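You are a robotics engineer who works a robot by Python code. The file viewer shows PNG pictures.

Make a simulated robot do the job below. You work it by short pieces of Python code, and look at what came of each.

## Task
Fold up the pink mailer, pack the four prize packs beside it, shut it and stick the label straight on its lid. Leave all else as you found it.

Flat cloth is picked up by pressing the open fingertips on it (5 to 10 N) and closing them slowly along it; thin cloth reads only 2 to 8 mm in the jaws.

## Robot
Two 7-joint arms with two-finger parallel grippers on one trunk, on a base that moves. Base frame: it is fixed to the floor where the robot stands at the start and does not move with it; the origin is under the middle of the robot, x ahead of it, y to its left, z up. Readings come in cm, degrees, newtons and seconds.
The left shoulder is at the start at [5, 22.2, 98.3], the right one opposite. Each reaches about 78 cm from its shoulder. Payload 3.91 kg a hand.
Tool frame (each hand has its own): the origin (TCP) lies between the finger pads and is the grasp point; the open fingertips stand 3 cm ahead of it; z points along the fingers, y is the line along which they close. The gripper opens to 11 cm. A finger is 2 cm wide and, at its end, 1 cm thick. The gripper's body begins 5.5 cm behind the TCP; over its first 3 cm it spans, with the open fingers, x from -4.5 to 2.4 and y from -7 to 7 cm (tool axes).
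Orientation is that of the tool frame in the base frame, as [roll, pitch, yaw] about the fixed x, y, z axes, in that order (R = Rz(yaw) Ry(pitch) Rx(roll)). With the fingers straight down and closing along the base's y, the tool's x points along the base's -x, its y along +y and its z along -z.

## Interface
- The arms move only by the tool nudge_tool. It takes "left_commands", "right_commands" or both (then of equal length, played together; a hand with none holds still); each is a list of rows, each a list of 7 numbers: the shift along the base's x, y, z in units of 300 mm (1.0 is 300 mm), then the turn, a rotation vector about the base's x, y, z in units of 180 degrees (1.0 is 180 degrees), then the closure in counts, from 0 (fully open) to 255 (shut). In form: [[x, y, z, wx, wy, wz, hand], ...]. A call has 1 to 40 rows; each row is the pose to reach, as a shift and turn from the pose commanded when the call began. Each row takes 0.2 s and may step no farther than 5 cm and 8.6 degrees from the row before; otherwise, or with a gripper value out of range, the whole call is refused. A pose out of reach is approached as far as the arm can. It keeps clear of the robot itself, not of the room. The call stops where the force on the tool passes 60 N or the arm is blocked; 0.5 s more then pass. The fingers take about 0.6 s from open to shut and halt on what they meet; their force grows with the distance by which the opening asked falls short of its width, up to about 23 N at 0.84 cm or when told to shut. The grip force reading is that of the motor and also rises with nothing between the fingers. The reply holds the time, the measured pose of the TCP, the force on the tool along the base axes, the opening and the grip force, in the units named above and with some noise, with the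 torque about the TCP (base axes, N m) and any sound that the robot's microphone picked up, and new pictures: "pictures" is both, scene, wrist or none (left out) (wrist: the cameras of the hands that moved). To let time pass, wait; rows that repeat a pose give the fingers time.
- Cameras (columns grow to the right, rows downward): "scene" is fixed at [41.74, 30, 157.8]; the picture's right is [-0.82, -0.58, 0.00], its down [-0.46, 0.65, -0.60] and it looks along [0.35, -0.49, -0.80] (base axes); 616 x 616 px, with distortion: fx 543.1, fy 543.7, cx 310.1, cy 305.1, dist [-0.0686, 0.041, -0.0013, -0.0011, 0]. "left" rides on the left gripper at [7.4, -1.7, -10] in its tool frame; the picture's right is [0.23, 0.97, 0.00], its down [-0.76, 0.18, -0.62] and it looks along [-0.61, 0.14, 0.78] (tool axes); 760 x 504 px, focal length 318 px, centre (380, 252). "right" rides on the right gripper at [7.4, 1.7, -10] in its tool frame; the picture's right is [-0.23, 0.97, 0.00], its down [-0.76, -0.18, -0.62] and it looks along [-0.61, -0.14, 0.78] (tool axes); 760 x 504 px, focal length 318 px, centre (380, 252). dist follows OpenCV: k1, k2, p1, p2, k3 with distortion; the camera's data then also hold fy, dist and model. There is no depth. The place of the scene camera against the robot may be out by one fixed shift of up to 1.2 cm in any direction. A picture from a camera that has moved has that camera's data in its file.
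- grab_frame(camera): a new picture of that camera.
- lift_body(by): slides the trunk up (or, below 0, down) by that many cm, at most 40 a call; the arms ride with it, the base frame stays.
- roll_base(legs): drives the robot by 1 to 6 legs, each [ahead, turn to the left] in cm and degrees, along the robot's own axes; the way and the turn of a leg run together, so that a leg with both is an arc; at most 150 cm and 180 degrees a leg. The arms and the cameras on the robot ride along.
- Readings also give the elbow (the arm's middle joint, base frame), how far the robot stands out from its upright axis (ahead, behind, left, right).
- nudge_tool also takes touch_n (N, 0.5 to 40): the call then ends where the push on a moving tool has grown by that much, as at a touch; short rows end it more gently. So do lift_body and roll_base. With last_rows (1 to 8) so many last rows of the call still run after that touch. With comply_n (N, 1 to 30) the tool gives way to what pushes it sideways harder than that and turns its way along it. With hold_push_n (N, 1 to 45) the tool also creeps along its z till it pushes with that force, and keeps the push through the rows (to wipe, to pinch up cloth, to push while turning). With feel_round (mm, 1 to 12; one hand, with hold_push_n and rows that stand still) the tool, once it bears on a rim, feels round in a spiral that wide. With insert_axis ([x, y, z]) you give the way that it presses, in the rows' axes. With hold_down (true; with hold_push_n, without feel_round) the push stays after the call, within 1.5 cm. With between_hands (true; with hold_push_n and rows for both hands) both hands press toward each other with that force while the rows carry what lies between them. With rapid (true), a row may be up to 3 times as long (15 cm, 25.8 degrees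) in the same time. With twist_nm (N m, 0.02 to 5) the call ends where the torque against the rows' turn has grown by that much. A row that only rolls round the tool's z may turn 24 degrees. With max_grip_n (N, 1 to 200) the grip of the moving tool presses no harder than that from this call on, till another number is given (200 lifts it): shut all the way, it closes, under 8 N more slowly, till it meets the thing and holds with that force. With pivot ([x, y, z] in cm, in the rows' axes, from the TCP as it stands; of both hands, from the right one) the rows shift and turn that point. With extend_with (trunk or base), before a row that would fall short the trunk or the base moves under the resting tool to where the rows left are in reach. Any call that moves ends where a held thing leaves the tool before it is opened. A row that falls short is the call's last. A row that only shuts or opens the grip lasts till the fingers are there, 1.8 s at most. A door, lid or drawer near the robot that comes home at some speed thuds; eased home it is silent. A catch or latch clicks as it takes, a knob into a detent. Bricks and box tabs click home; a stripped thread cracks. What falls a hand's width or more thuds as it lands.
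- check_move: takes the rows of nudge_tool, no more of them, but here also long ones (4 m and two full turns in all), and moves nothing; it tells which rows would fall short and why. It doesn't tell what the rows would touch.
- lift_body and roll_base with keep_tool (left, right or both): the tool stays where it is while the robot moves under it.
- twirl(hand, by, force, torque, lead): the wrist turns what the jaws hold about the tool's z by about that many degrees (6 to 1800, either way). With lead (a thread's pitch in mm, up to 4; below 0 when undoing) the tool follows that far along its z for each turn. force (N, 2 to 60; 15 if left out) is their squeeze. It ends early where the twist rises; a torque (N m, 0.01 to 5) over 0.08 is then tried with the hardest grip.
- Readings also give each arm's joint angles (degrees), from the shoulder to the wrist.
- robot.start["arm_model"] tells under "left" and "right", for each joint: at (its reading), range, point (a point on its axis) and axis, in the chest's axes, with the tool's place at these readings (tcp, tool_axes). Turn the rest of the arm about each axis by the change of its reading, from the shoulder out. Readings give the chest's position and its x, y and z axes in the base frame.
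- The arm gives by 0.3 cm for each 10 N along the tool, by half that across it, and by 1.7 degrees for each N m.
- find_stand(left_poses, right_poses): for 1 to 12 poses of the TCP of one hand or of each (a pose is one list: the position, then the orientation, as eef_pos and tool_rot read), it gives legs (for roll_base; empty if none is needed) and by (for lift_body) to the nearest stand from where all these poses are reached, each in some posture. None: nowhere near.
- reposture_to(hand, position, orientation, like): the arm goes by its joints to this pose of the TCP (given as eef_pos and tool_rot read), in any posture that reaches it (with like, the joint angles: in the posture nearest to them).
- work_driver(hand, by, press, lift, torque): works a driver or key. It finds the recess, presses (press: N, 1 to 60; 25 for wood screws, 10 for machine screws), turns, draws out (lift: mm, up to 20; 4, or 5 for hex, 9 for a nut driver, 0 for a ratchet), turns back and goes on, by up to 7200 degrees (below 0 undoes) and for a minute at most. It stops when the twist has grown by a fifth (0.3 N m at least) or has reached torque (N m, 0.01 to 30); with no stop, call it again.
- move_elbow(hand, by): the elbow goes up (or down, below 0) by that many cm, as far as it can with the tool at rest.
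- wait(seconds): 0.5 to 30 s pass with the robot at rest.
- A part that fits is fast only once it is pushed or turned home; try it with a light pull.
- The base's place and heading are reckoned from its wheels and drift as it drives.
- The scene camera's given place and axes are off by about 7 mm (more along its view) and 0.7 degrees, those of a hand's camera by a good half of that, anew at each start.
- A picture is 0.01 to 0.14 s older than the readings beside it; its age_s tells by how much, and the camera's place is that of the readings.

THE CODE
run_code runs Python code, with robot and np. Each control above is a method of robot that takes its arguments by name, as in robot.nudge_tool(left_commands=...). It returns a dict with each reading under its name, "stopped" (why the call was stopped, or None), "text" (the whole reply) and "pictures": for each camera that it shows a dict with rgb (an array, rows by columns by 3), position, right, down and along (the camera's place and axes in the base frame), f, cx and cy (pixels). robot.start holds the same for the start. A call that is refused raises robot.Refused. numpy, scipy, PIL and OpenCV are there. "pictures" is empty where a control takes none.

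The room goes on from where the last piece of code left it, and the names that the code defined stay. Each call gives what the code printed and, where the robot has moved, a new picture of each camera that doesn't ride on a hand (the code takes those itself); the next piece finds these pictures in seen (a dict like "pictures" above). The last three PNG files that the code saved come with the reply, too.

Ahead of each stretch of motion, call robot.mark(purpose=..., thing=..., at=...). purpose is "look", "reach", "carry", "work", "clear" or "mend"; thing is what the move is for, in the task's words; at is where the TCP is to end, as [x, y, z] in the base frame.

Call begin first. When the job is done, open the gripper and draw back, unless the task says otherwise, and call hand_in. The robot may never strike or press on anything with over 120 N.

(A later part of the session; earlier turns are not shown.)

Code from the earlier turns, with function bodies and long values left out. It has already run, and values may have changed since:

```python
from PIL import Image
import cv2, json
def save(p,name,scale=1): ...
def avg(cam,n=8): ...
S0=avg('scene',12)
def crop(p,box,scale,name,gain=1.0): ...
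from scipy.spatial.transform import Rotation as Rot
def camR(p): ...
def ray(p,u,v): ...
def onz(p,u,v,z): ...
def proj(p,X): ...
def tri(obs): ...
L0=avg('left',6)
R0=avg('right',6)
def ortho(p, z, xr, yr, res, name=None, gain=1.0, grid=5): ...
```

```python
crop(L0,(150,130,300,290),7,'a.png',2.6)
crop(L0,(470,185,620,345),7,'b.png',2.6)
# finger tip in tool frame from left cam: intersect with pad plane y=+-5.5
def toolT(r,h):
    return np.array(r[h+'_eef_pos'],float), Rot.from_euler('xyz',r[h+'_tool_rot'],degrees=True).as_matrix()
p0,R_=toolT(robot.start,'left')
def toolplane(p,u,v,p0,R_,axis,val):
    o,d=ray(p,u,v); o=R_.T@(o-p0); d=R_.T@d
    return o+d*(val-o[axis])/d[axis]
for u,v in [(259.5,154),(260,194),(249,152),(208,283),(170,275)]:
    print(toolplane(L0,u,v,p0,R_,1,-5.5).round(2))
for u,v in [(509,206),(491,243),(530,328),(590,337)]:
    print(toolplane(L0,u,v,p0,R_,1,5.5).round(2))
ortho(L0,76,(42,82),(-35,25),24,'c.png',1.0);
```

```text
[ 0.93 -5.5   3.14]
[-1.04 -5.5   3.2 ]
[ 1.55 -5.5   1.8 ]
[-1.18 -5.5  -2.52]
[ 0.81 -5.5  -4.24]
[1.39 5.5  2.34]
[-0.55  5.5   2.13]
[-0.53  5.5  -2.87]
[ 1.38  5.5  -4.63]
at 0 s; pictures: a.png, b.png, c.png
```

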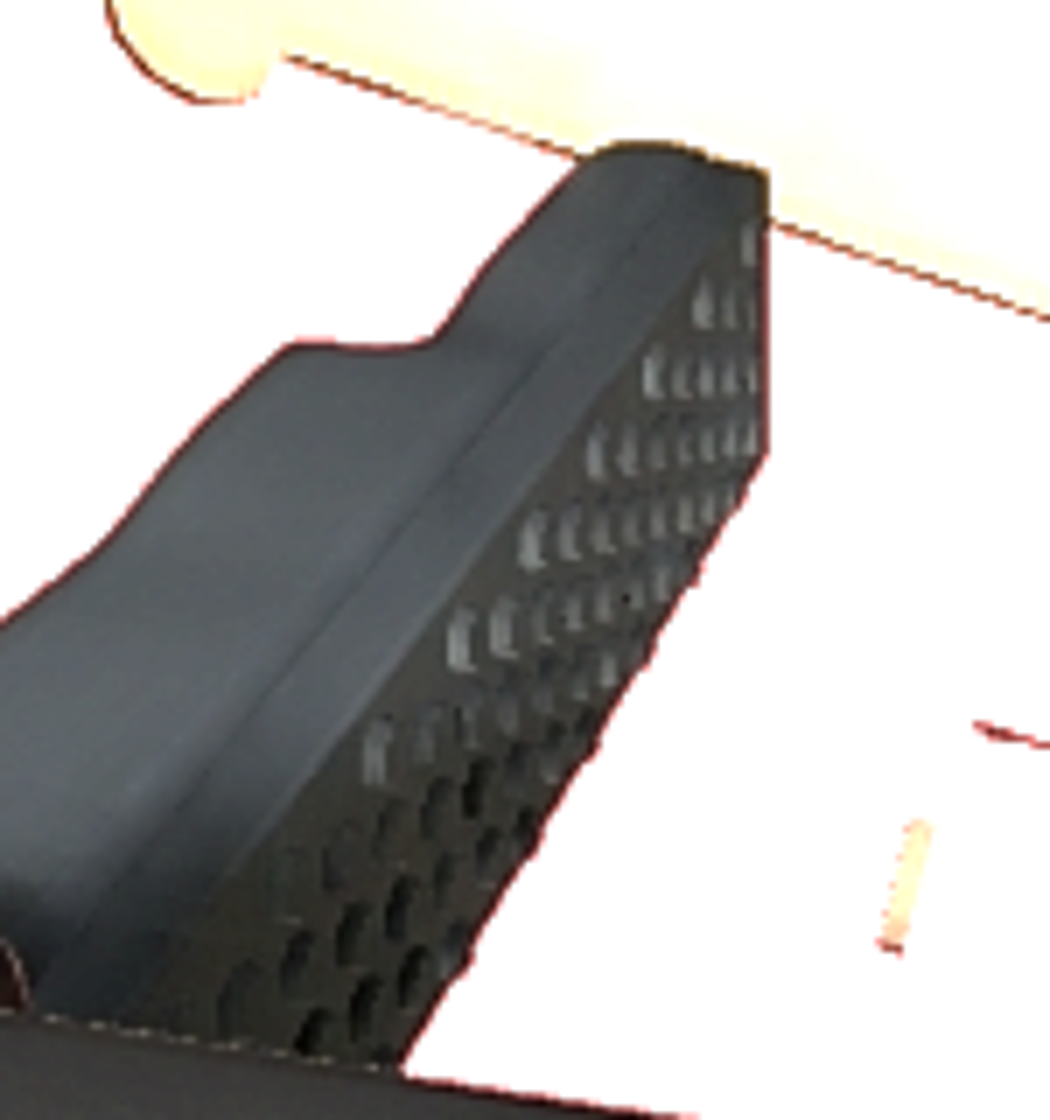

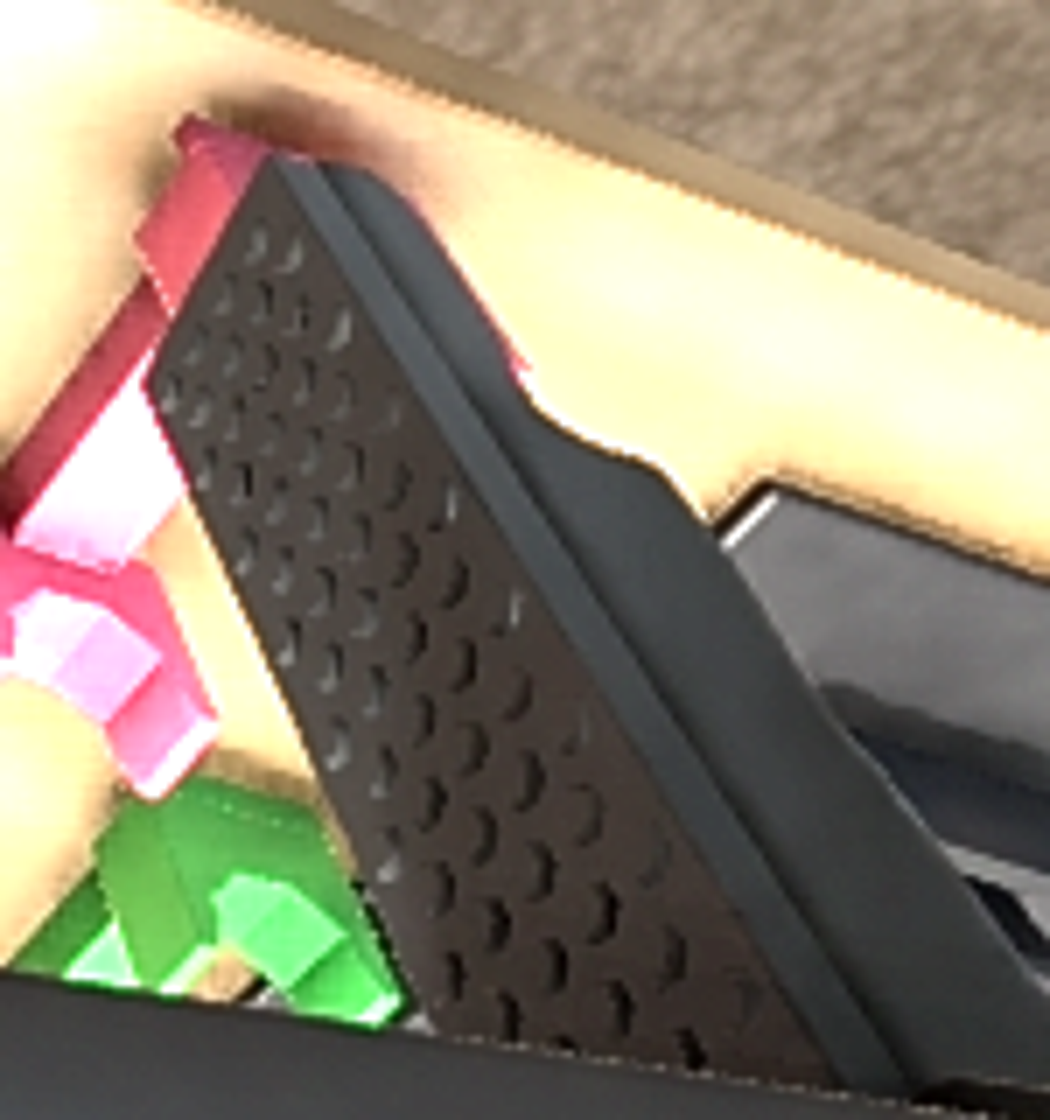

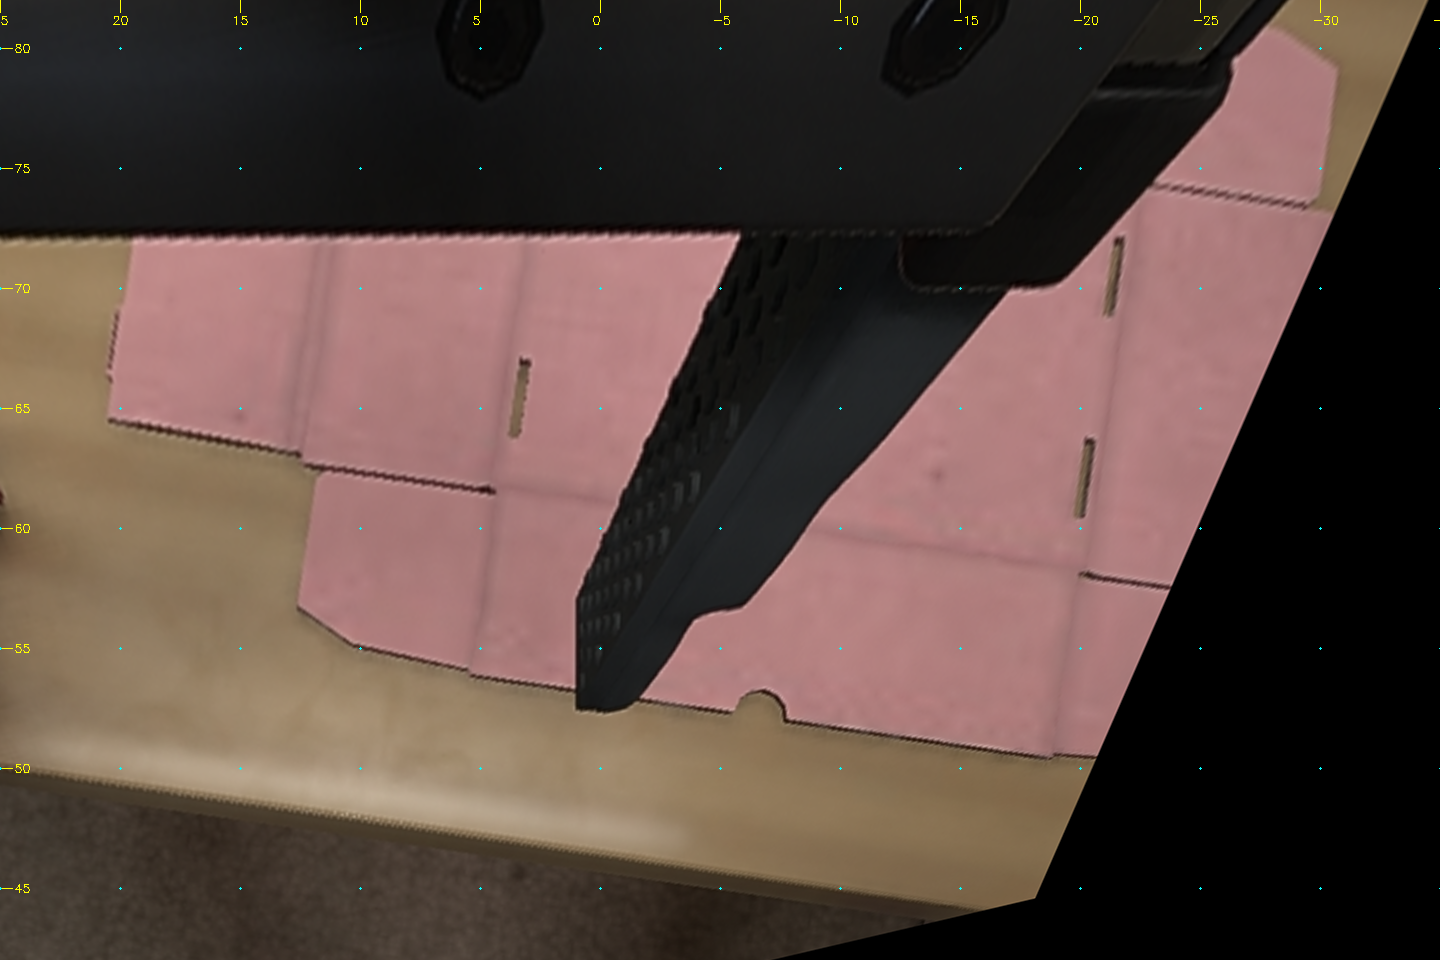

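```python
AM=robot.start['arm_model']
def rotm(a,t):
    K=np.array([[0,-a[2],a[1]],[a[2],0,-a[0]],[-a[1],a[0],0]]); return np.eye(3)+np.sin(t)*K+(1-np.cos(t))*K@K
_AM={}
for h in AM:
    m=AM[h]; ax=np.array(m['axis'],float); ax/=np.linalg.norm(ax,axis=1)[:,None]
    _AM[h]=dict(at=np.array(m['at']),rng=np.array(m['range']),pt=np.array(m['point'],float),ax=ax,tcp=np.array(m['tcp']),R=Rot.from_matrix(np.array(m['tool_axes']).T).as_matrix())
def fk(h,q):
    m=_AM[h]; R=np.eye(3); t=np.zeros(3); pts=[];axs=[]
    for i in range(7):
        pts.append(R@m['pt'][i]+t); axs.append(R@m['ax'][i])
        Ri=rotm(m['ax'][i],np.radians(q[i]-m['at'][i])); ti=m['pt'][i]-Ri@m['pt'][i]
        t=R@ti+t; R=R@Ri
    return R@m['tcp']+t, R@m['R'], np.array(pts), np.array(axs)
def ik(h,p,R,q0,it=80,qpref=None,margin=2):
    m=_AM[h]; q=np.array(q0,float); lo=m['rng'][:,0]+margin; hi=m['rng'][:,1]-margin
    for k in range(it):
        pp,RR,pts,axs=fk(h,q)
        e=np.r_[p-pp,20*Rot.from_matrix(R@RR.T).as_rotvec()]
        if np.linalg.norm(e)<0.02 and (qpref is None or k>15): break
        J=np.vstack([np.cross(axs,pp-pts).T,20*axs.T])
        free=np.ones(7,bool)
        for _ in range(3):
            Jf=J*free; Ji=Jf.T@np.linalg.inv(Jf@Jf.T+1.0*np.eye(6)); dq=Ji@e
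            if qpref is not None and k<it-10: dq+=(np.eye(7)-Ji@Jf)@(np.radians(np.array(qpref)-q)*free)*0.2
            bad=((q>=hi-1e-6)&(dq>0))|((q<=lo+1e-6)&(dq<0))
            if not (bad&free).any(): break
            free&=~bad
        s=min(1,0.3/max(1e-9,np.abs(dq).max())); q=np.clip(q+np.degrees(dq*s),lo,hi)
    pp,RR,pts,axs=fk(h,q)
    return q,np.linalg.norm(p-pp),np.degrees(np.linalg.norm(Rot.from_matrix(R@RR.T).as_rotvec())),pts
RD=np.diag([-1.,1,-1])
def Rz(d): return Rot.from_euler('z',d,degrees=True).as_matrix()
def Ry(d): return Rot.from_euler('y',d,degrees=True).as_matrix()
def Rx(d): return Rot.from_euler('x',d,degrees=True).as_matrix()
q0={h:np.array(robot.start[h+'_joint angles']) for h in ['left','right']}
for H in [0,8,16]:
  print('H',H)
  for h,pos in [('left',[36+24.5,12.5-1,79]),('left',[36,22,79]),('left',[36-11,6,79]),('right',[36-3,-7,79]),('right',[36,-22,79])]:
    out=[]
    for yaw in [-180,-135,-90,-45,0,45,90,135,180]:
        q=q0[h].copy(); q[6]+= yaw*(1 if h=='left' else -1)
        qq,ep,er,pts=ik(h,np.array(pos)-[0,0,98.3+H],Rz(yaw)@RD,np.clip(q,-170,170))
        out.append(f"{yaw}:{'ok' if ep<0.1 and er<0.3 else 'X'}({qq[6]:.0f})")
    qq,ep,er,pts=ik(h,np.array(pos)-[0,0,98.3+H],RD,q0[h])
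    print(h,pos,' '.join(out),qq.round(0),pts[3].round(0))
```

```text
H 0
left [60.5, 11.5, 79] -180:ok(-150) -135:ok(-105) -90:ok(-60) -45:ok(-15) 0:ok(30) 45:ok(75) 90:ok(120) 135:ok(166) 180:X(170) [ 86.   8. -79.  39.  79. -94.  30.] [35. 24. -2.]
left [36, 22, 79] -180:ok(-116) -135:ok(-71) -90:ok(-26) -45:ok(19) 0:ok(64) 45:ok(109) 90:ok(154) 135:X(170) 180:X(170) [ 75.  59. -74. 124.  86. -97.  64.] [22. 47. -4.]
left [25, 6, 79] -180:ok(-71) -135:ok(-26) -90:ok(19) -45:ok(64) 0:ok(109) 45:ok(154) 90:ok(170) 135:X(170) 180:X(170) [ 80.  26. -82. 136.  86. -99. 109.] [32. 34. -5.]
right [33, -7, 79] -180:ok(90) -135:ok(45) -90:ok(-0) -45:ok(-45) 0:ok(-90) 45:ok(-135) 90:X(-170) 135:X(-170) 180:X(-170) [ 73.  29. -73. 122. -99. 105. -90.] [ 31. -35.  -7.]
right [36, -22, 79] -180:ok(63) -135:ok(18) -90:ok(-27) -45:ok(-72) 0:ok(-117) 45:ok(-162) 90:X(-170) 135:X(-170) 180:X(-170) [  66.   57.  -63.  124.  -97.  102. -117.] [ 22. -46.  -6.]
H 8
left [60.5, 11.5, 79] -180:ok(-152) -135:ok(-107) -90:ok(-62) -45:ok(-17) 0:ok(28) 45:ok(73) 90:ok(118) 135:ok(163) 180:X(170) [ 79.   6. -81.  35.  77. -85.  28.] [34. 23. -6.]
left [36, 22, 79] -180:ok(-118) -135:ok(-73) -90:ok(-28) -45:ok(17) 0:ok(62) 45:ok(107) 90:ok(152) 135:X(170) 180:X(170) [ 66.  59. -80. 122.  74. -88.  62.] [21. 47. -7.]
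left [25, 6, 79] -180:ok(-75) -135:ok(-30) -90:ok(15) -45:ok(60) 0:ok(105) 45:ok(150) 90:X(170) 135:X(170) 180:X(170) [ 70.  28. -92. 133.  69. -94. 105.] [ 31.  34. -10.]
right [33, -7, 79] -180:ok(86) -135:ok(41) -90:ok(-4) -45:ok(-49) 0:ok(-94) 45:ok(-139) 90:X(-170) 135:X(-170) 180:X(-170) [  63.   30.  -79.  120. -112.   98.  -94.] [ 29. -35. -12.]
right [36, -22, 79] -180:ok(61) -135:ok(16) -90:ok(-29) -45:ok(-74) 0:ok(-119) 45:ok(-164) 90:X(-170) 135:X(-170) 180:X(-170) [  57.   57.  -69.  122. -109.   93. -119.] [ 20. -46.  -9.]
H 16
left [60.5, 11.5, 79] -180:ok(-165) -135:ok(-120) -90:ok(-75) -45:ok(-30) 0:ok(15) 45:ok(60) 90:ok(105) 135:ok(150) 180:X(170) [ 73.  -7. -81.   8.  76. -75.  15.] [33. 17. -8.]
left [36, 22, 79] -180:ok(-119) -135:ok(-74) -90:ok(-29) -45:ok(16) 0:ok(61) 45:ok(106) 90:ok(151) 135:X(170) 180:X(170) [ 59.  56. -86. 115.  65. -78.  61.] [21. 46. -9.]
left [25, 6, 79] -180:ok(-80) -135:ok(-35) -90:ok(10) -45:ok(55) 0:ok(100) 45:ok(145) 90:ok(169) 135:X(170) 180:X(170) [ 60.  28. -99. 125.  55. -88. 100.] [ 28.  35. -14.]
right [33, -7, 79] -180:ok(81) -135:ok(36) -90:ok(-9) -45:ok(-54) 0:ok(-99) 45:ok(-144) 90:ok(-170) 135:X(-170) 180:X(-170) [  54.   30.  -84.  113. -123.   91.  -99.] [ 27. -35. -16.]
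right [36, -22, 79] -180:ok(58) -135:ok(13) -90:ok(-32) -45:ok(-77) 0:ok(-122) 45:ok(-167) 90:X(-170) 135:X(-170) 180:X(-170) [  49.   55.  -74.  115. -118.   83. -122.] [ 20. -45. -12.]
at 0 s; pictures: none, as the robot has not moved
```

```python
ST=dict(robot.start)
def row_to(h,p,R,c,st=None):
    p0,R0=toolT(st or ST,h)
    return list((np.array(p)-p0)/30)+list(Rot.from_matrix(R@R0.T).as_rotvec()/np.pi)+[c]
import re
for z in [60,68,74]:
  for y in [0,-8]:
    R=Rz(-30)@Ry(45)@Rz(-150)@RD   # fingers point back and down
    res=[]
    for x in [22,20,18,16,14,12,10]:
        r=robot.check_move(right_commands=[row_to('right',[40,-15,80],Rz(-170)@RD,255),row_to('right',[x+12,y,z],R,255),row_to('right',[x,y,z],R,255)])
        t=r['text']; res.append((x,'ok' if 'every' in t else t[29:130]))
        if 'every' not in t: break
    print(z,y,R[:,2].round(2),res[-2:])
```

```text
60 0 [-0.61  0.35 -0.71] [(22, "row 3 (row 3: the arm would meet the robot's body; short by 1.7 cm and 0.0 degrees; no clear posture ")]
60 -8 [-0.61  0.35 -0.71] [(22, "row 3 (row 3: the arm would meet the robot's body; short by 1.7 cm and 0.0 degrees; no clear posture ")]
68 0 [-0.61  0.35 -0.71] [(18, 'ok'), (16, "row 3 (row 3: the arm would meet the robot's body; short by 2.0 cm and 0.0 degrees; the last pose is ")]
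68 -8 [-0.61  0.35 -0.71] [(18, 'ok'), (16, "row 3 (row 3: the arm would meet the robot's body; short by 2.0 cm and 0.0 degrees; the last pose is ")]
74 0 [-0.61  0.35 -0.71] [(14, 'ok'), (12, "row 3 (row 3: the arm would meet the robot's body; short by 1.7 cm and 0.0 degrees; the last pose is ")]
74 -8 [-0.61  0.35 -0.71] [(14, 'ok'), (12, "row 3 (row 3: the arm would meet the robot's body; short by 1.7 cm and 0.0 degrees; no clear posture ")]
at 0 s; pictures: scene
```

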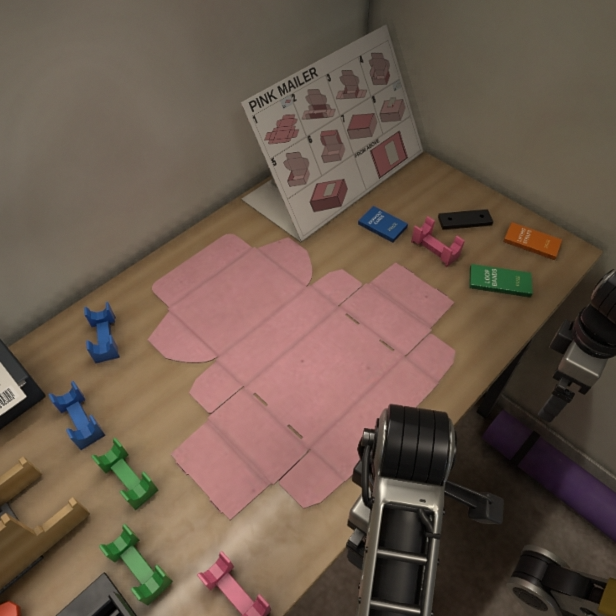

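```python
def upd(r,quiet=False):
    global ST
    for k,v in r.items():
        if k not in ('pictures',): ST[k]=v
    if not quiet: print(r['text'])
    return r
robot.mark(purpose='reach',thing='pink mailer',at=[45,11.7,104.8])
r=upd(robot.lift_body(by=8))
for z in [68,72,75.5,79]:
  for y in [0]:
    R=Rz(-30)@Ry(45)@Rz(-150)@RD
    res=[]
    for x in [24,22,20,18,16,14,12,10]:
        r=robot.check_move(right_commands=[row_to('right',[40,-15,88],Rz(-170)@RD,255),row_to('right',[x+12,y,z],R,255),row_to('right',[x,y,z],R,255)])
        t=r['text']; res.append((x,'ok' if 'every' in t else t[29:110]))
        if 'every' not in t: break
    print(z,y,res[-2:])
L1=avg('left',4);R1=avg('right',4)
```

```text
t: 1.6
left_eef_pos: [45.18, 11.81, 104.56]
left_tool_rot: [-179.9, 0.0, 180.0]
left_wrist_force: [0.4, -0.1, -0.1]
left_ft_torque: [0.01, -0.01, -0.01]
left_opening: 11.01
left_gripper_force: 0.1
left_joint angles: [98.9, 27.2, -68.9, 87.9, 97.8, -115.3, 63.9]
left_elbow: [31.92, 34.05, 110.83]
right_eef_pos: [33.96, -21.95, 98.22]
right_tool_rot: [-180.0, 0.0, 180.0]
right_wrist_force: [-0.3, -0.5, 0.5]
right_ft_torque: [0.01, -0.01, -0.01]
right_opening: 11.0
right_gripper_force: 0.0
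right_joint angles: [81.1, 54.8, -55.5, 124.2, -78.3, 115.3, -109.5]
right_elbow: [23.6, -45.52, 104.35]
trunk travel left (down, up): [-30.5, 17.7]
robot x, y, heading: [-0.14, -0.37, -0.1]
stands out: [49.6, 29.3, 41.2, 52.5]
chest position: [-0.04, -0.06, 106.17]
chest axes: [[1.0, 0.0, -0.0001], [0.0, 1.0, 0.0], [0.0001, 0.0, 1.0]]
68 0 [(20, 'ok'), (18, "row 3 (row 3: the arm would meet the robot's body; short by 1.1 cm and 0.0 degree")]
72 0 [(18, 'ok'), (16, "row 3 (row 3: the arm would meet the robot's body; short by 2.0 cm and 0.0 degree")]
75.5 0 [(14, 'ok'), (12, "row 3 (row 3: the arm would meet the robot's body; short by 1.7 cm and 0.0 degree")]
79 0 [(14, 'ok'), (12, "row 3 (row 3: the arm would meet the robot's body; short by 1.7 cm and 0.0 degree")]
at 2 s; pictures: scene
```

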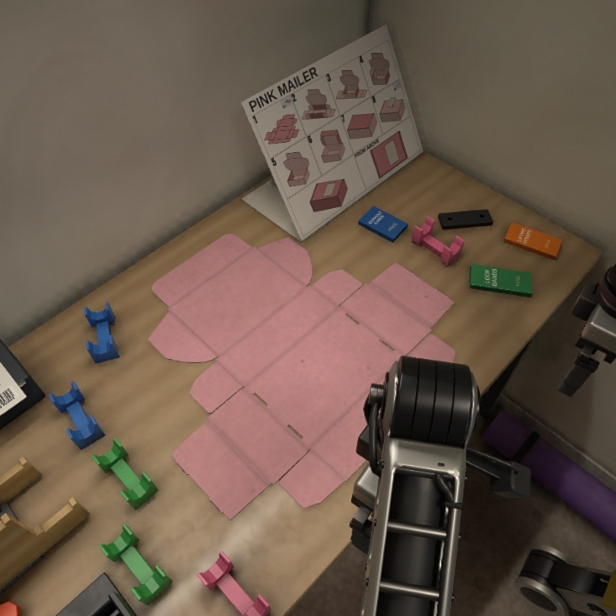

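```python
def pinkness(im):
    a=im.astype(float); return (a[...,2]-a[...,1])/(a.sum(-1)+1)
def cmp(A,B,xr,yr,z,res=8):
    a=ortho(A,z,xr,yr,res,grid=0); b=ortho(B,z,xr,yr,res,grid=0)
    m=((a[...,0]>90)&(b[...,0]>90)).astype(np.uint8); m=cv2.erode(m,np.ones((7,7)))
    fa=pinkness(a).astype(np.float32)*20+1; fb=pinkness(b).astype(np.float32)*20+1
    W=np.eye(2,3,dtype=np.float32)
    cc,W=cv2.findTransformECC(fa,fb,W,cv2.MOTION_AFFINE,(3,200,1e-6),m,5)
    return round(cc,3),W.round(4).tolist()
for z in [76,76.5,77,77.5,78]:
    print(z,cmp(L0,L1,(44,72),(-25,24),z))
ortho(L1,77.2,(42,90),(-45,30),20,'a.png');ortho(R1,77.2,(35,70),(-75,25),15,'b.png');
```

```text
76 (0.973, [[0.9973000288009644, 0.017400000244379044, -1.3193000555038452], [0.021900000050663948, 0.8888000249862671, 4.395100116729736]])
76.5 (0.974, [[1.0054999589920044, 0.015300000086426735, -3.297300100326538], [0.012000000104308128, 0.8533999919891357, 13.737700462341309]])
77 (0.973, [[1.0053000450134277, 0.01549999974668026, -2.427500009536743], [0.0215000007301569, 0.8888999819755554, 5.065800189971924]])
77.5 (0.971, [[1.0090999603271484, 0.014299999922513962, -2.835099935531616], [0.022600000724196434, 0.8924000263214111, 4.164299964904785]])
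78 (0.972, [[1.013200044631958, 0.014999999664723873, -3.354300022125244], [0.023499999195337296, 0.897599995136261, 3.122299909591675]])
at 2 s; pictures: a.png, b.png
```

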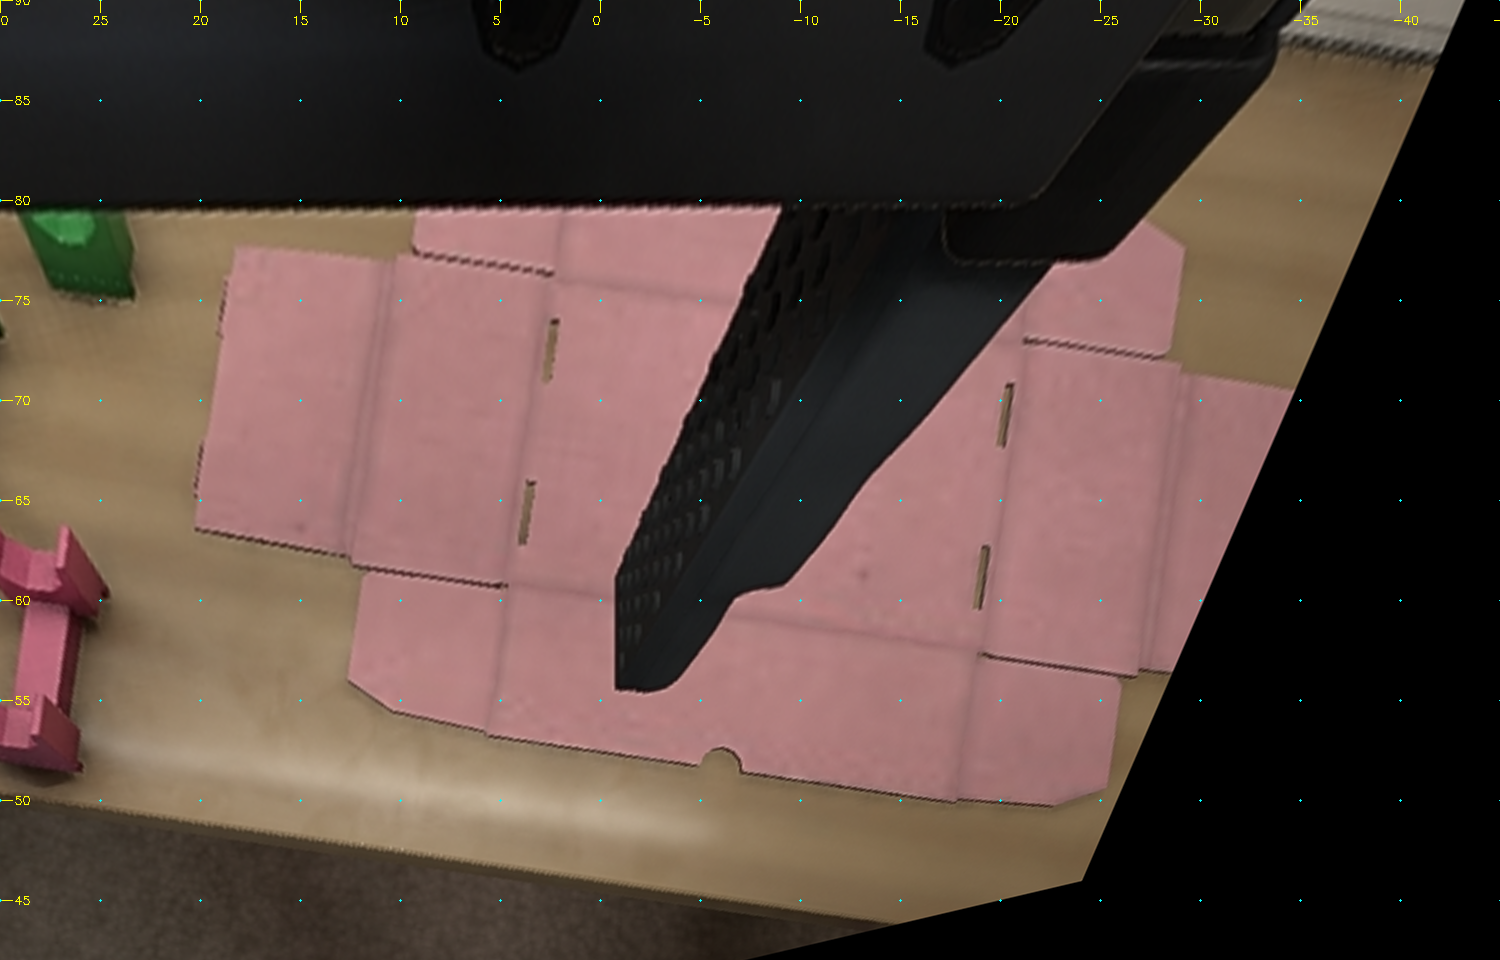

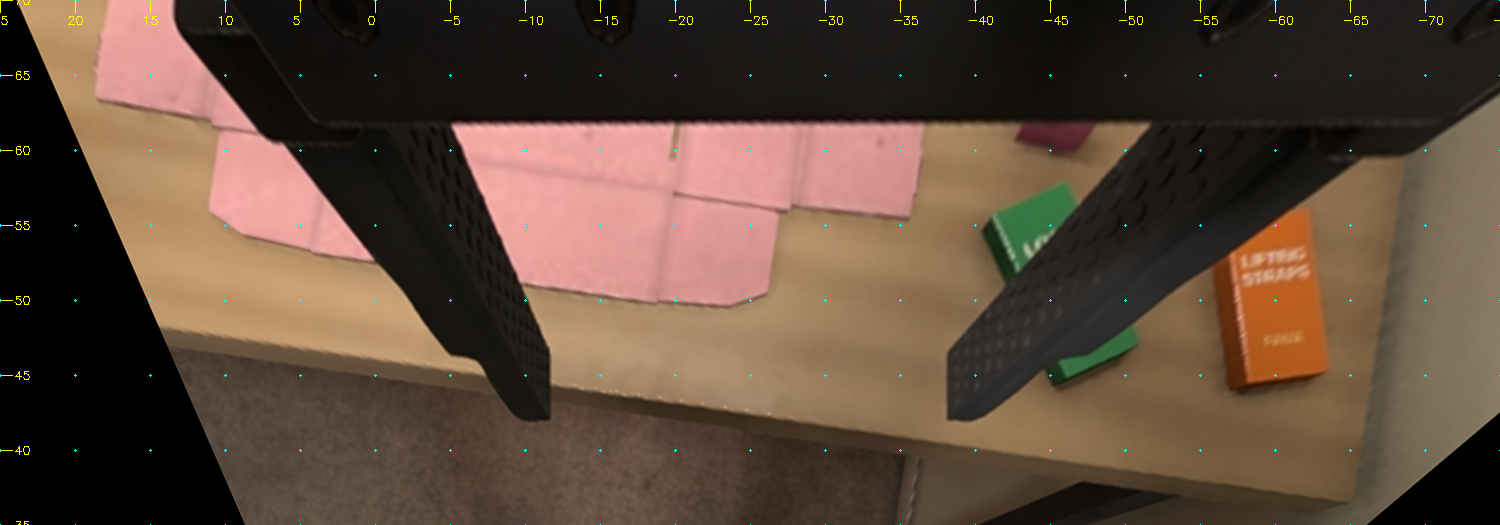

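```python
robot.mark(purpose='reach',thing='pink mailer',at=[75.8,3.4,104.6])
r=upd(robot.roll_base(legs=[[29.5,-8]]))
L2=avg('left',4);R2=avg('right',4)
save(L2,'a.png',2);save(R2,'b.png',2)
```

```text
t: 3.8
left_eef_pos: [75.72, 3.28, 104.77]
left_tool_rot: [180.0, 0.0, 172.0]
left_wrist_force: [0.0, -0.6, -0.1]
left_ft_torque: [0.01, 0.03, -0.01]
left_opening: 11.01
left_gripper_force: 0.1
left_joint angles: [99.0, 27.1, -68.9, 87.8, 97.8, -115.3, 63.9]
left_elbow: [65.63, 27.21, 111.23]
right_eef_pos: [59.88, -28.58, 98.1]
right_tool_rot: [179.9, 0.0, 172.3]
right_wrist_force: [-0.5, -0.3, -0.6]
right_ft_torque: [0.0, 0.04, -0.04]
right_opening: 11.0
right_gripper_force: 0.0
right_joint angles: [81.2, 54.8, -55.5, 124.2, -78.3, 115.3, -109.5]
right_elbow: [46.13, -50.5, 104.55]
trunk travel left (down, up): [-30.4, 17.8]
robot x, y, heading: [29.23, -2.39, -7.7]
stands out: [49.6, 29.3, 41.2, 52.5]
chest position: [29.32, -2.23, 106.26]
chest axes: [[0.9906, -0.1366, -0.0003], [0.1366, 0.9906, 0.0], [0.0003, 0.0, 1.0]]
at 4 s; pictures: scene, a.png, b.png
```

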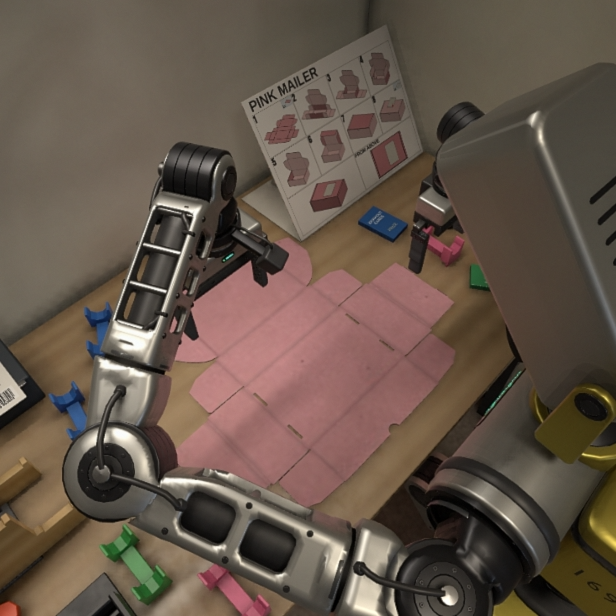

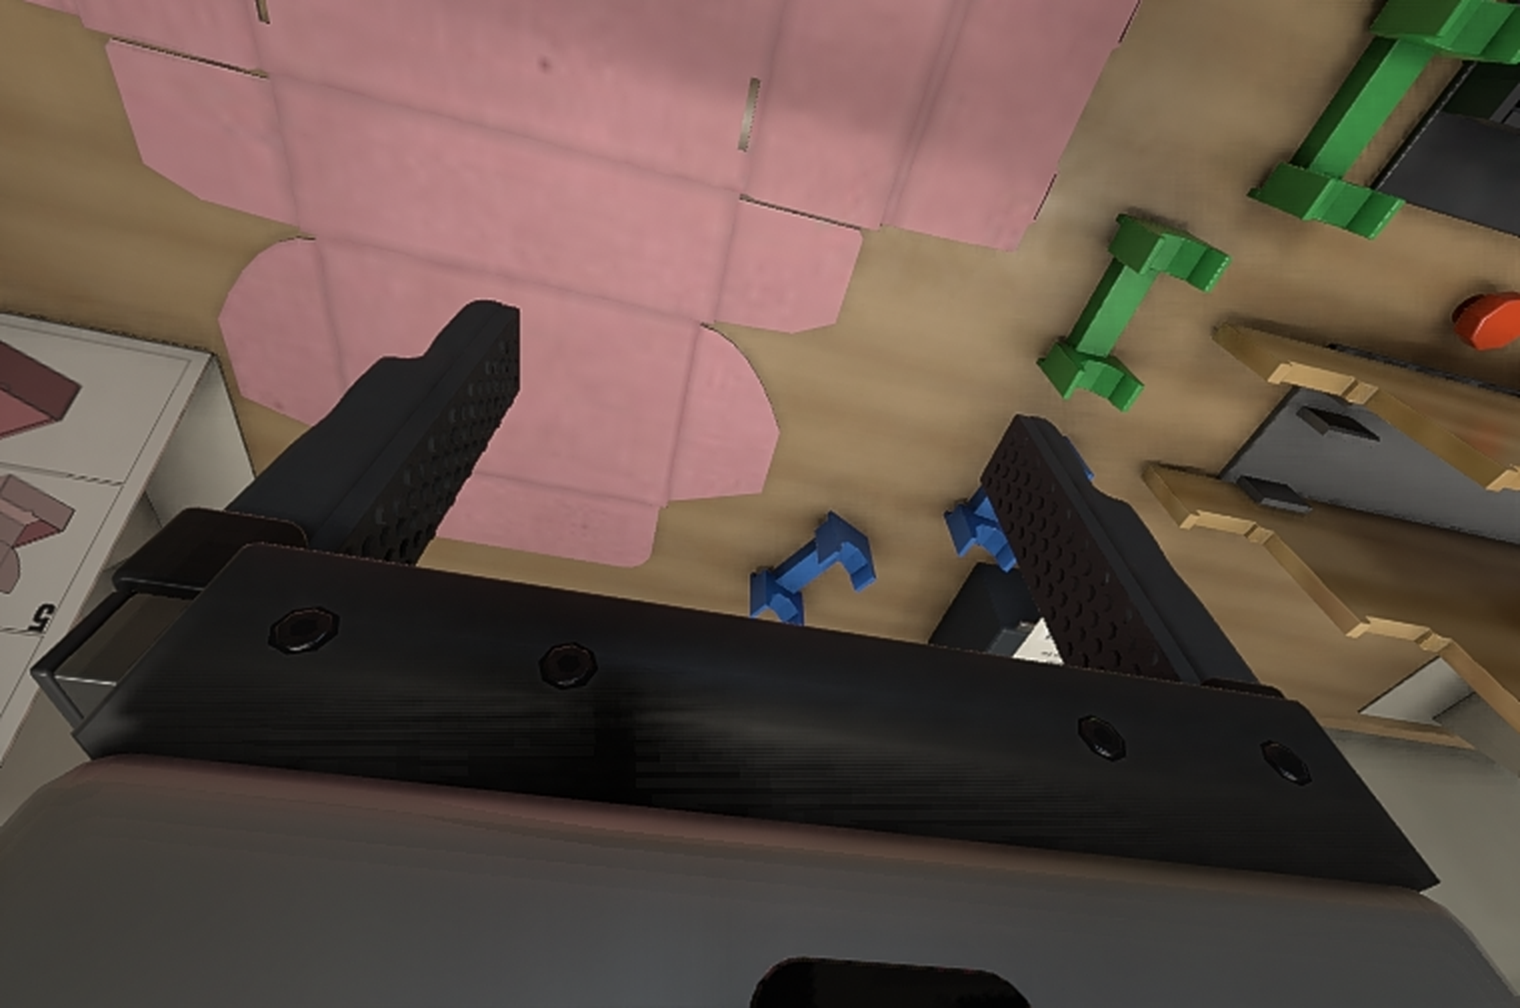

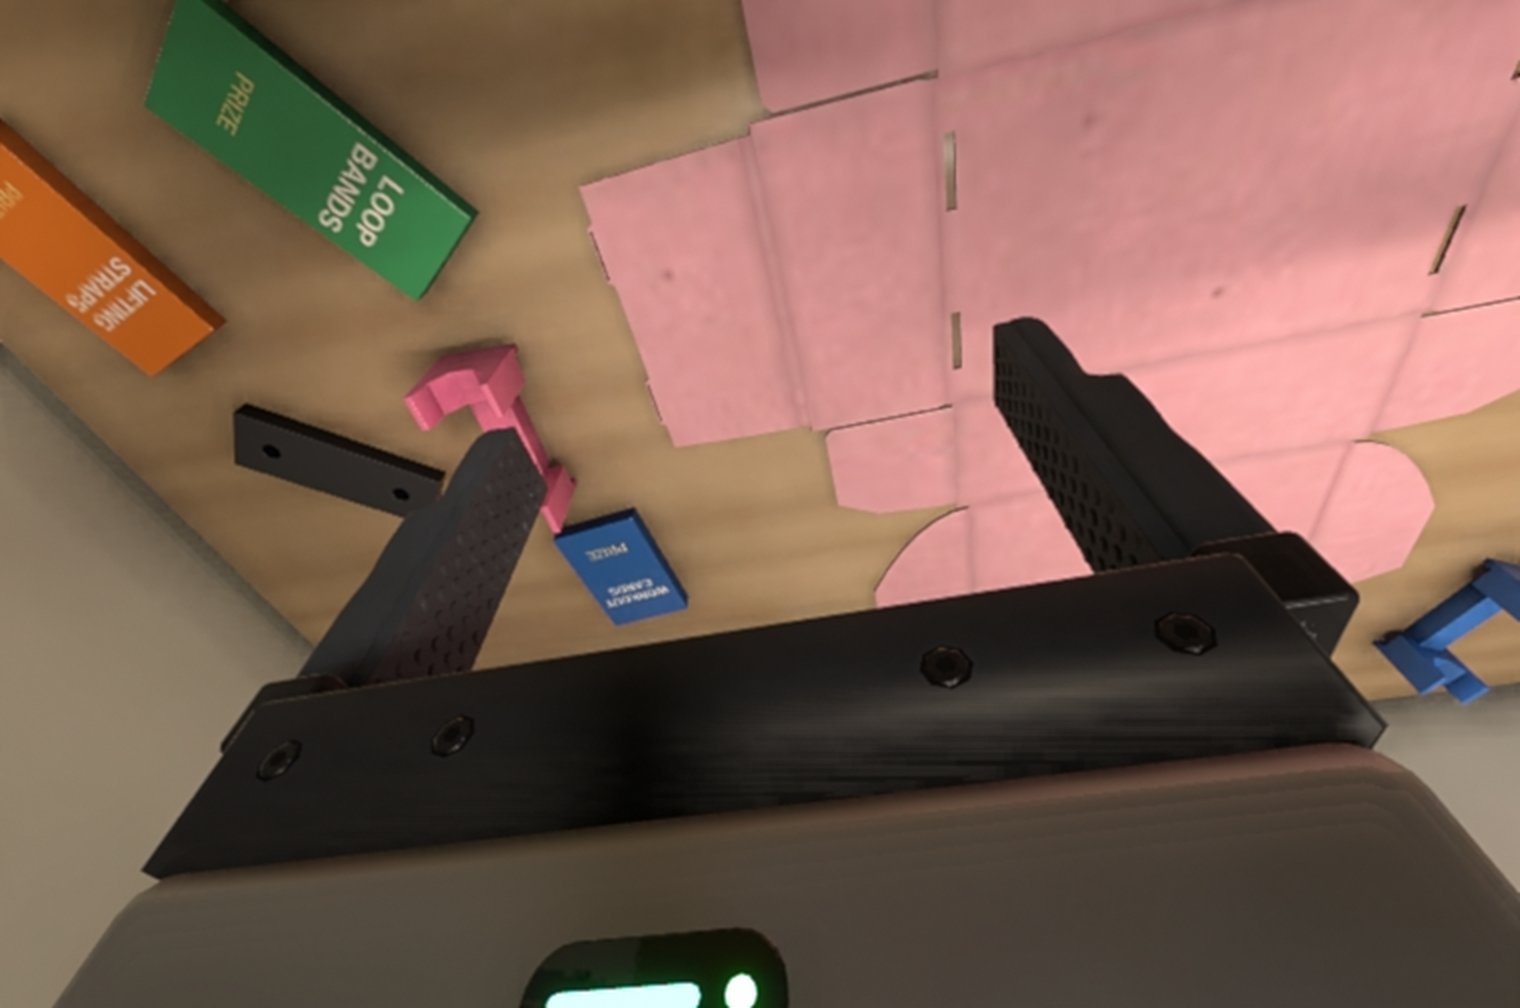

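```python
def avg(cam,n=8):
    ims=[];pos=[];Rs=[]
    for i in range(n):
        p=robot.grab_frame(camera=cam)['pictures'][cam]
        ims.append(p['rgb'].astype(float)); pos.append(p['position']); Rs.append(camR(p))
    q=dict(p); q['rgb']=np.clip(np.mean(ims,0),0,255).astype(np.uint8)
    q['position']=np.mean(pos,0); R=Rot.from_matrix(np.array(Rs)).mean().as_matrix()
    q['right'],q['down'],q['along']=R; q['cam']=cam; q['sd']=np.std(pos,0)
    return q
L2=avg('left',10);R2=avg('right',10);S2=avg('scene',8)
print(L2['sd'],R2['sd'],L2['position'],R2['position'])
BX=dict(o=np.array([67.8,-9.0,76.2]),yaw=-8.0)
def B2W(X): return np.array(X,float)@Rz(BX['yaw']).T+BX['o']
def W2B(X): return (np.array(X,float)-BX['o'])@Rz(BX['yaw'])
def bortho(p,ur,vr,res,name=None,w=0,gain=1.0,grid=2,lines=None):
    us=ur[1]-(np.arange(int((ur[1]-ur[0])*res)))/res; vs=vr[1]-(np.arange(int((vr[1]-vr[0])*res)))/res
    U,V=np.meshgrid(us,vs,indexing='ij')
    uv=proj(p,B2W(np.stack([U.ravel(),V.ravel(),np.full(U.size,w)],1))).astype(np.float32)
    im=cv2.remap(p['rgb'],uv[:,0].reshape(U.shape),uv[:,1].reshape(U.shape),cv2.INTER_CUBIC)
    im=np.clip(im*gain,0,255).astype(np.uint8).copy()
    if grid:
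        for x in range(int(np.ceil(ur[0]/grid)*grid),int(ur[1])+1,grid):
            r=int(round((ur[1]-x)*res)); cv2.putText(im,str(x),(2,r+4),0,0.4,(255,255,0),1)
            for y in range(int(np.ceil(vr[0]/grid)*grid),int(vr[1])+1,grid):
                c=int(round((vr[1]-y)*res)); cv2.circle(im,(c,r),1,(0,255,255),-1)
        for y in range(int(np.ceil(vr[0]/grid)*grid),int(vr[1])+1,grid):
            c=int(round((vr[1]-y)*res)); cv2.putText(im,str(y),(c-8,12),0,0.4,(255,255,0),1)
    if lines is not None:
        for l in lines:
            pts=np.array([[(vr[1]-q[1])*res*16,(ur[1]-q[0])*res*16] for q in l]).round().astype(np.int32)
            cv2.polylines(im,[pts],False,(0,0,255),1,cv2.LINE_AA,4)
    if name: Image.fromarray(im).save(name)
    return im
bortho(L2,(-2,40),(-30,30),25,'a.png');bortho(R2,(-18,24),(-30,30),25,'b.png');bortho(S0,(-18,40),(-30,30),22,'c.png',gain=1.2);
```

```text
[0.00000000e+00 0.00000000e+00 1.42108547e-14] [7.10542736e-15 3.55271368e-15 0.00000000e+00] [ 68.12   2.57 114.8 ] [ 53.01 -25.98 108.13]
at 4 s; pictures: a.png, b.png, c.png
```

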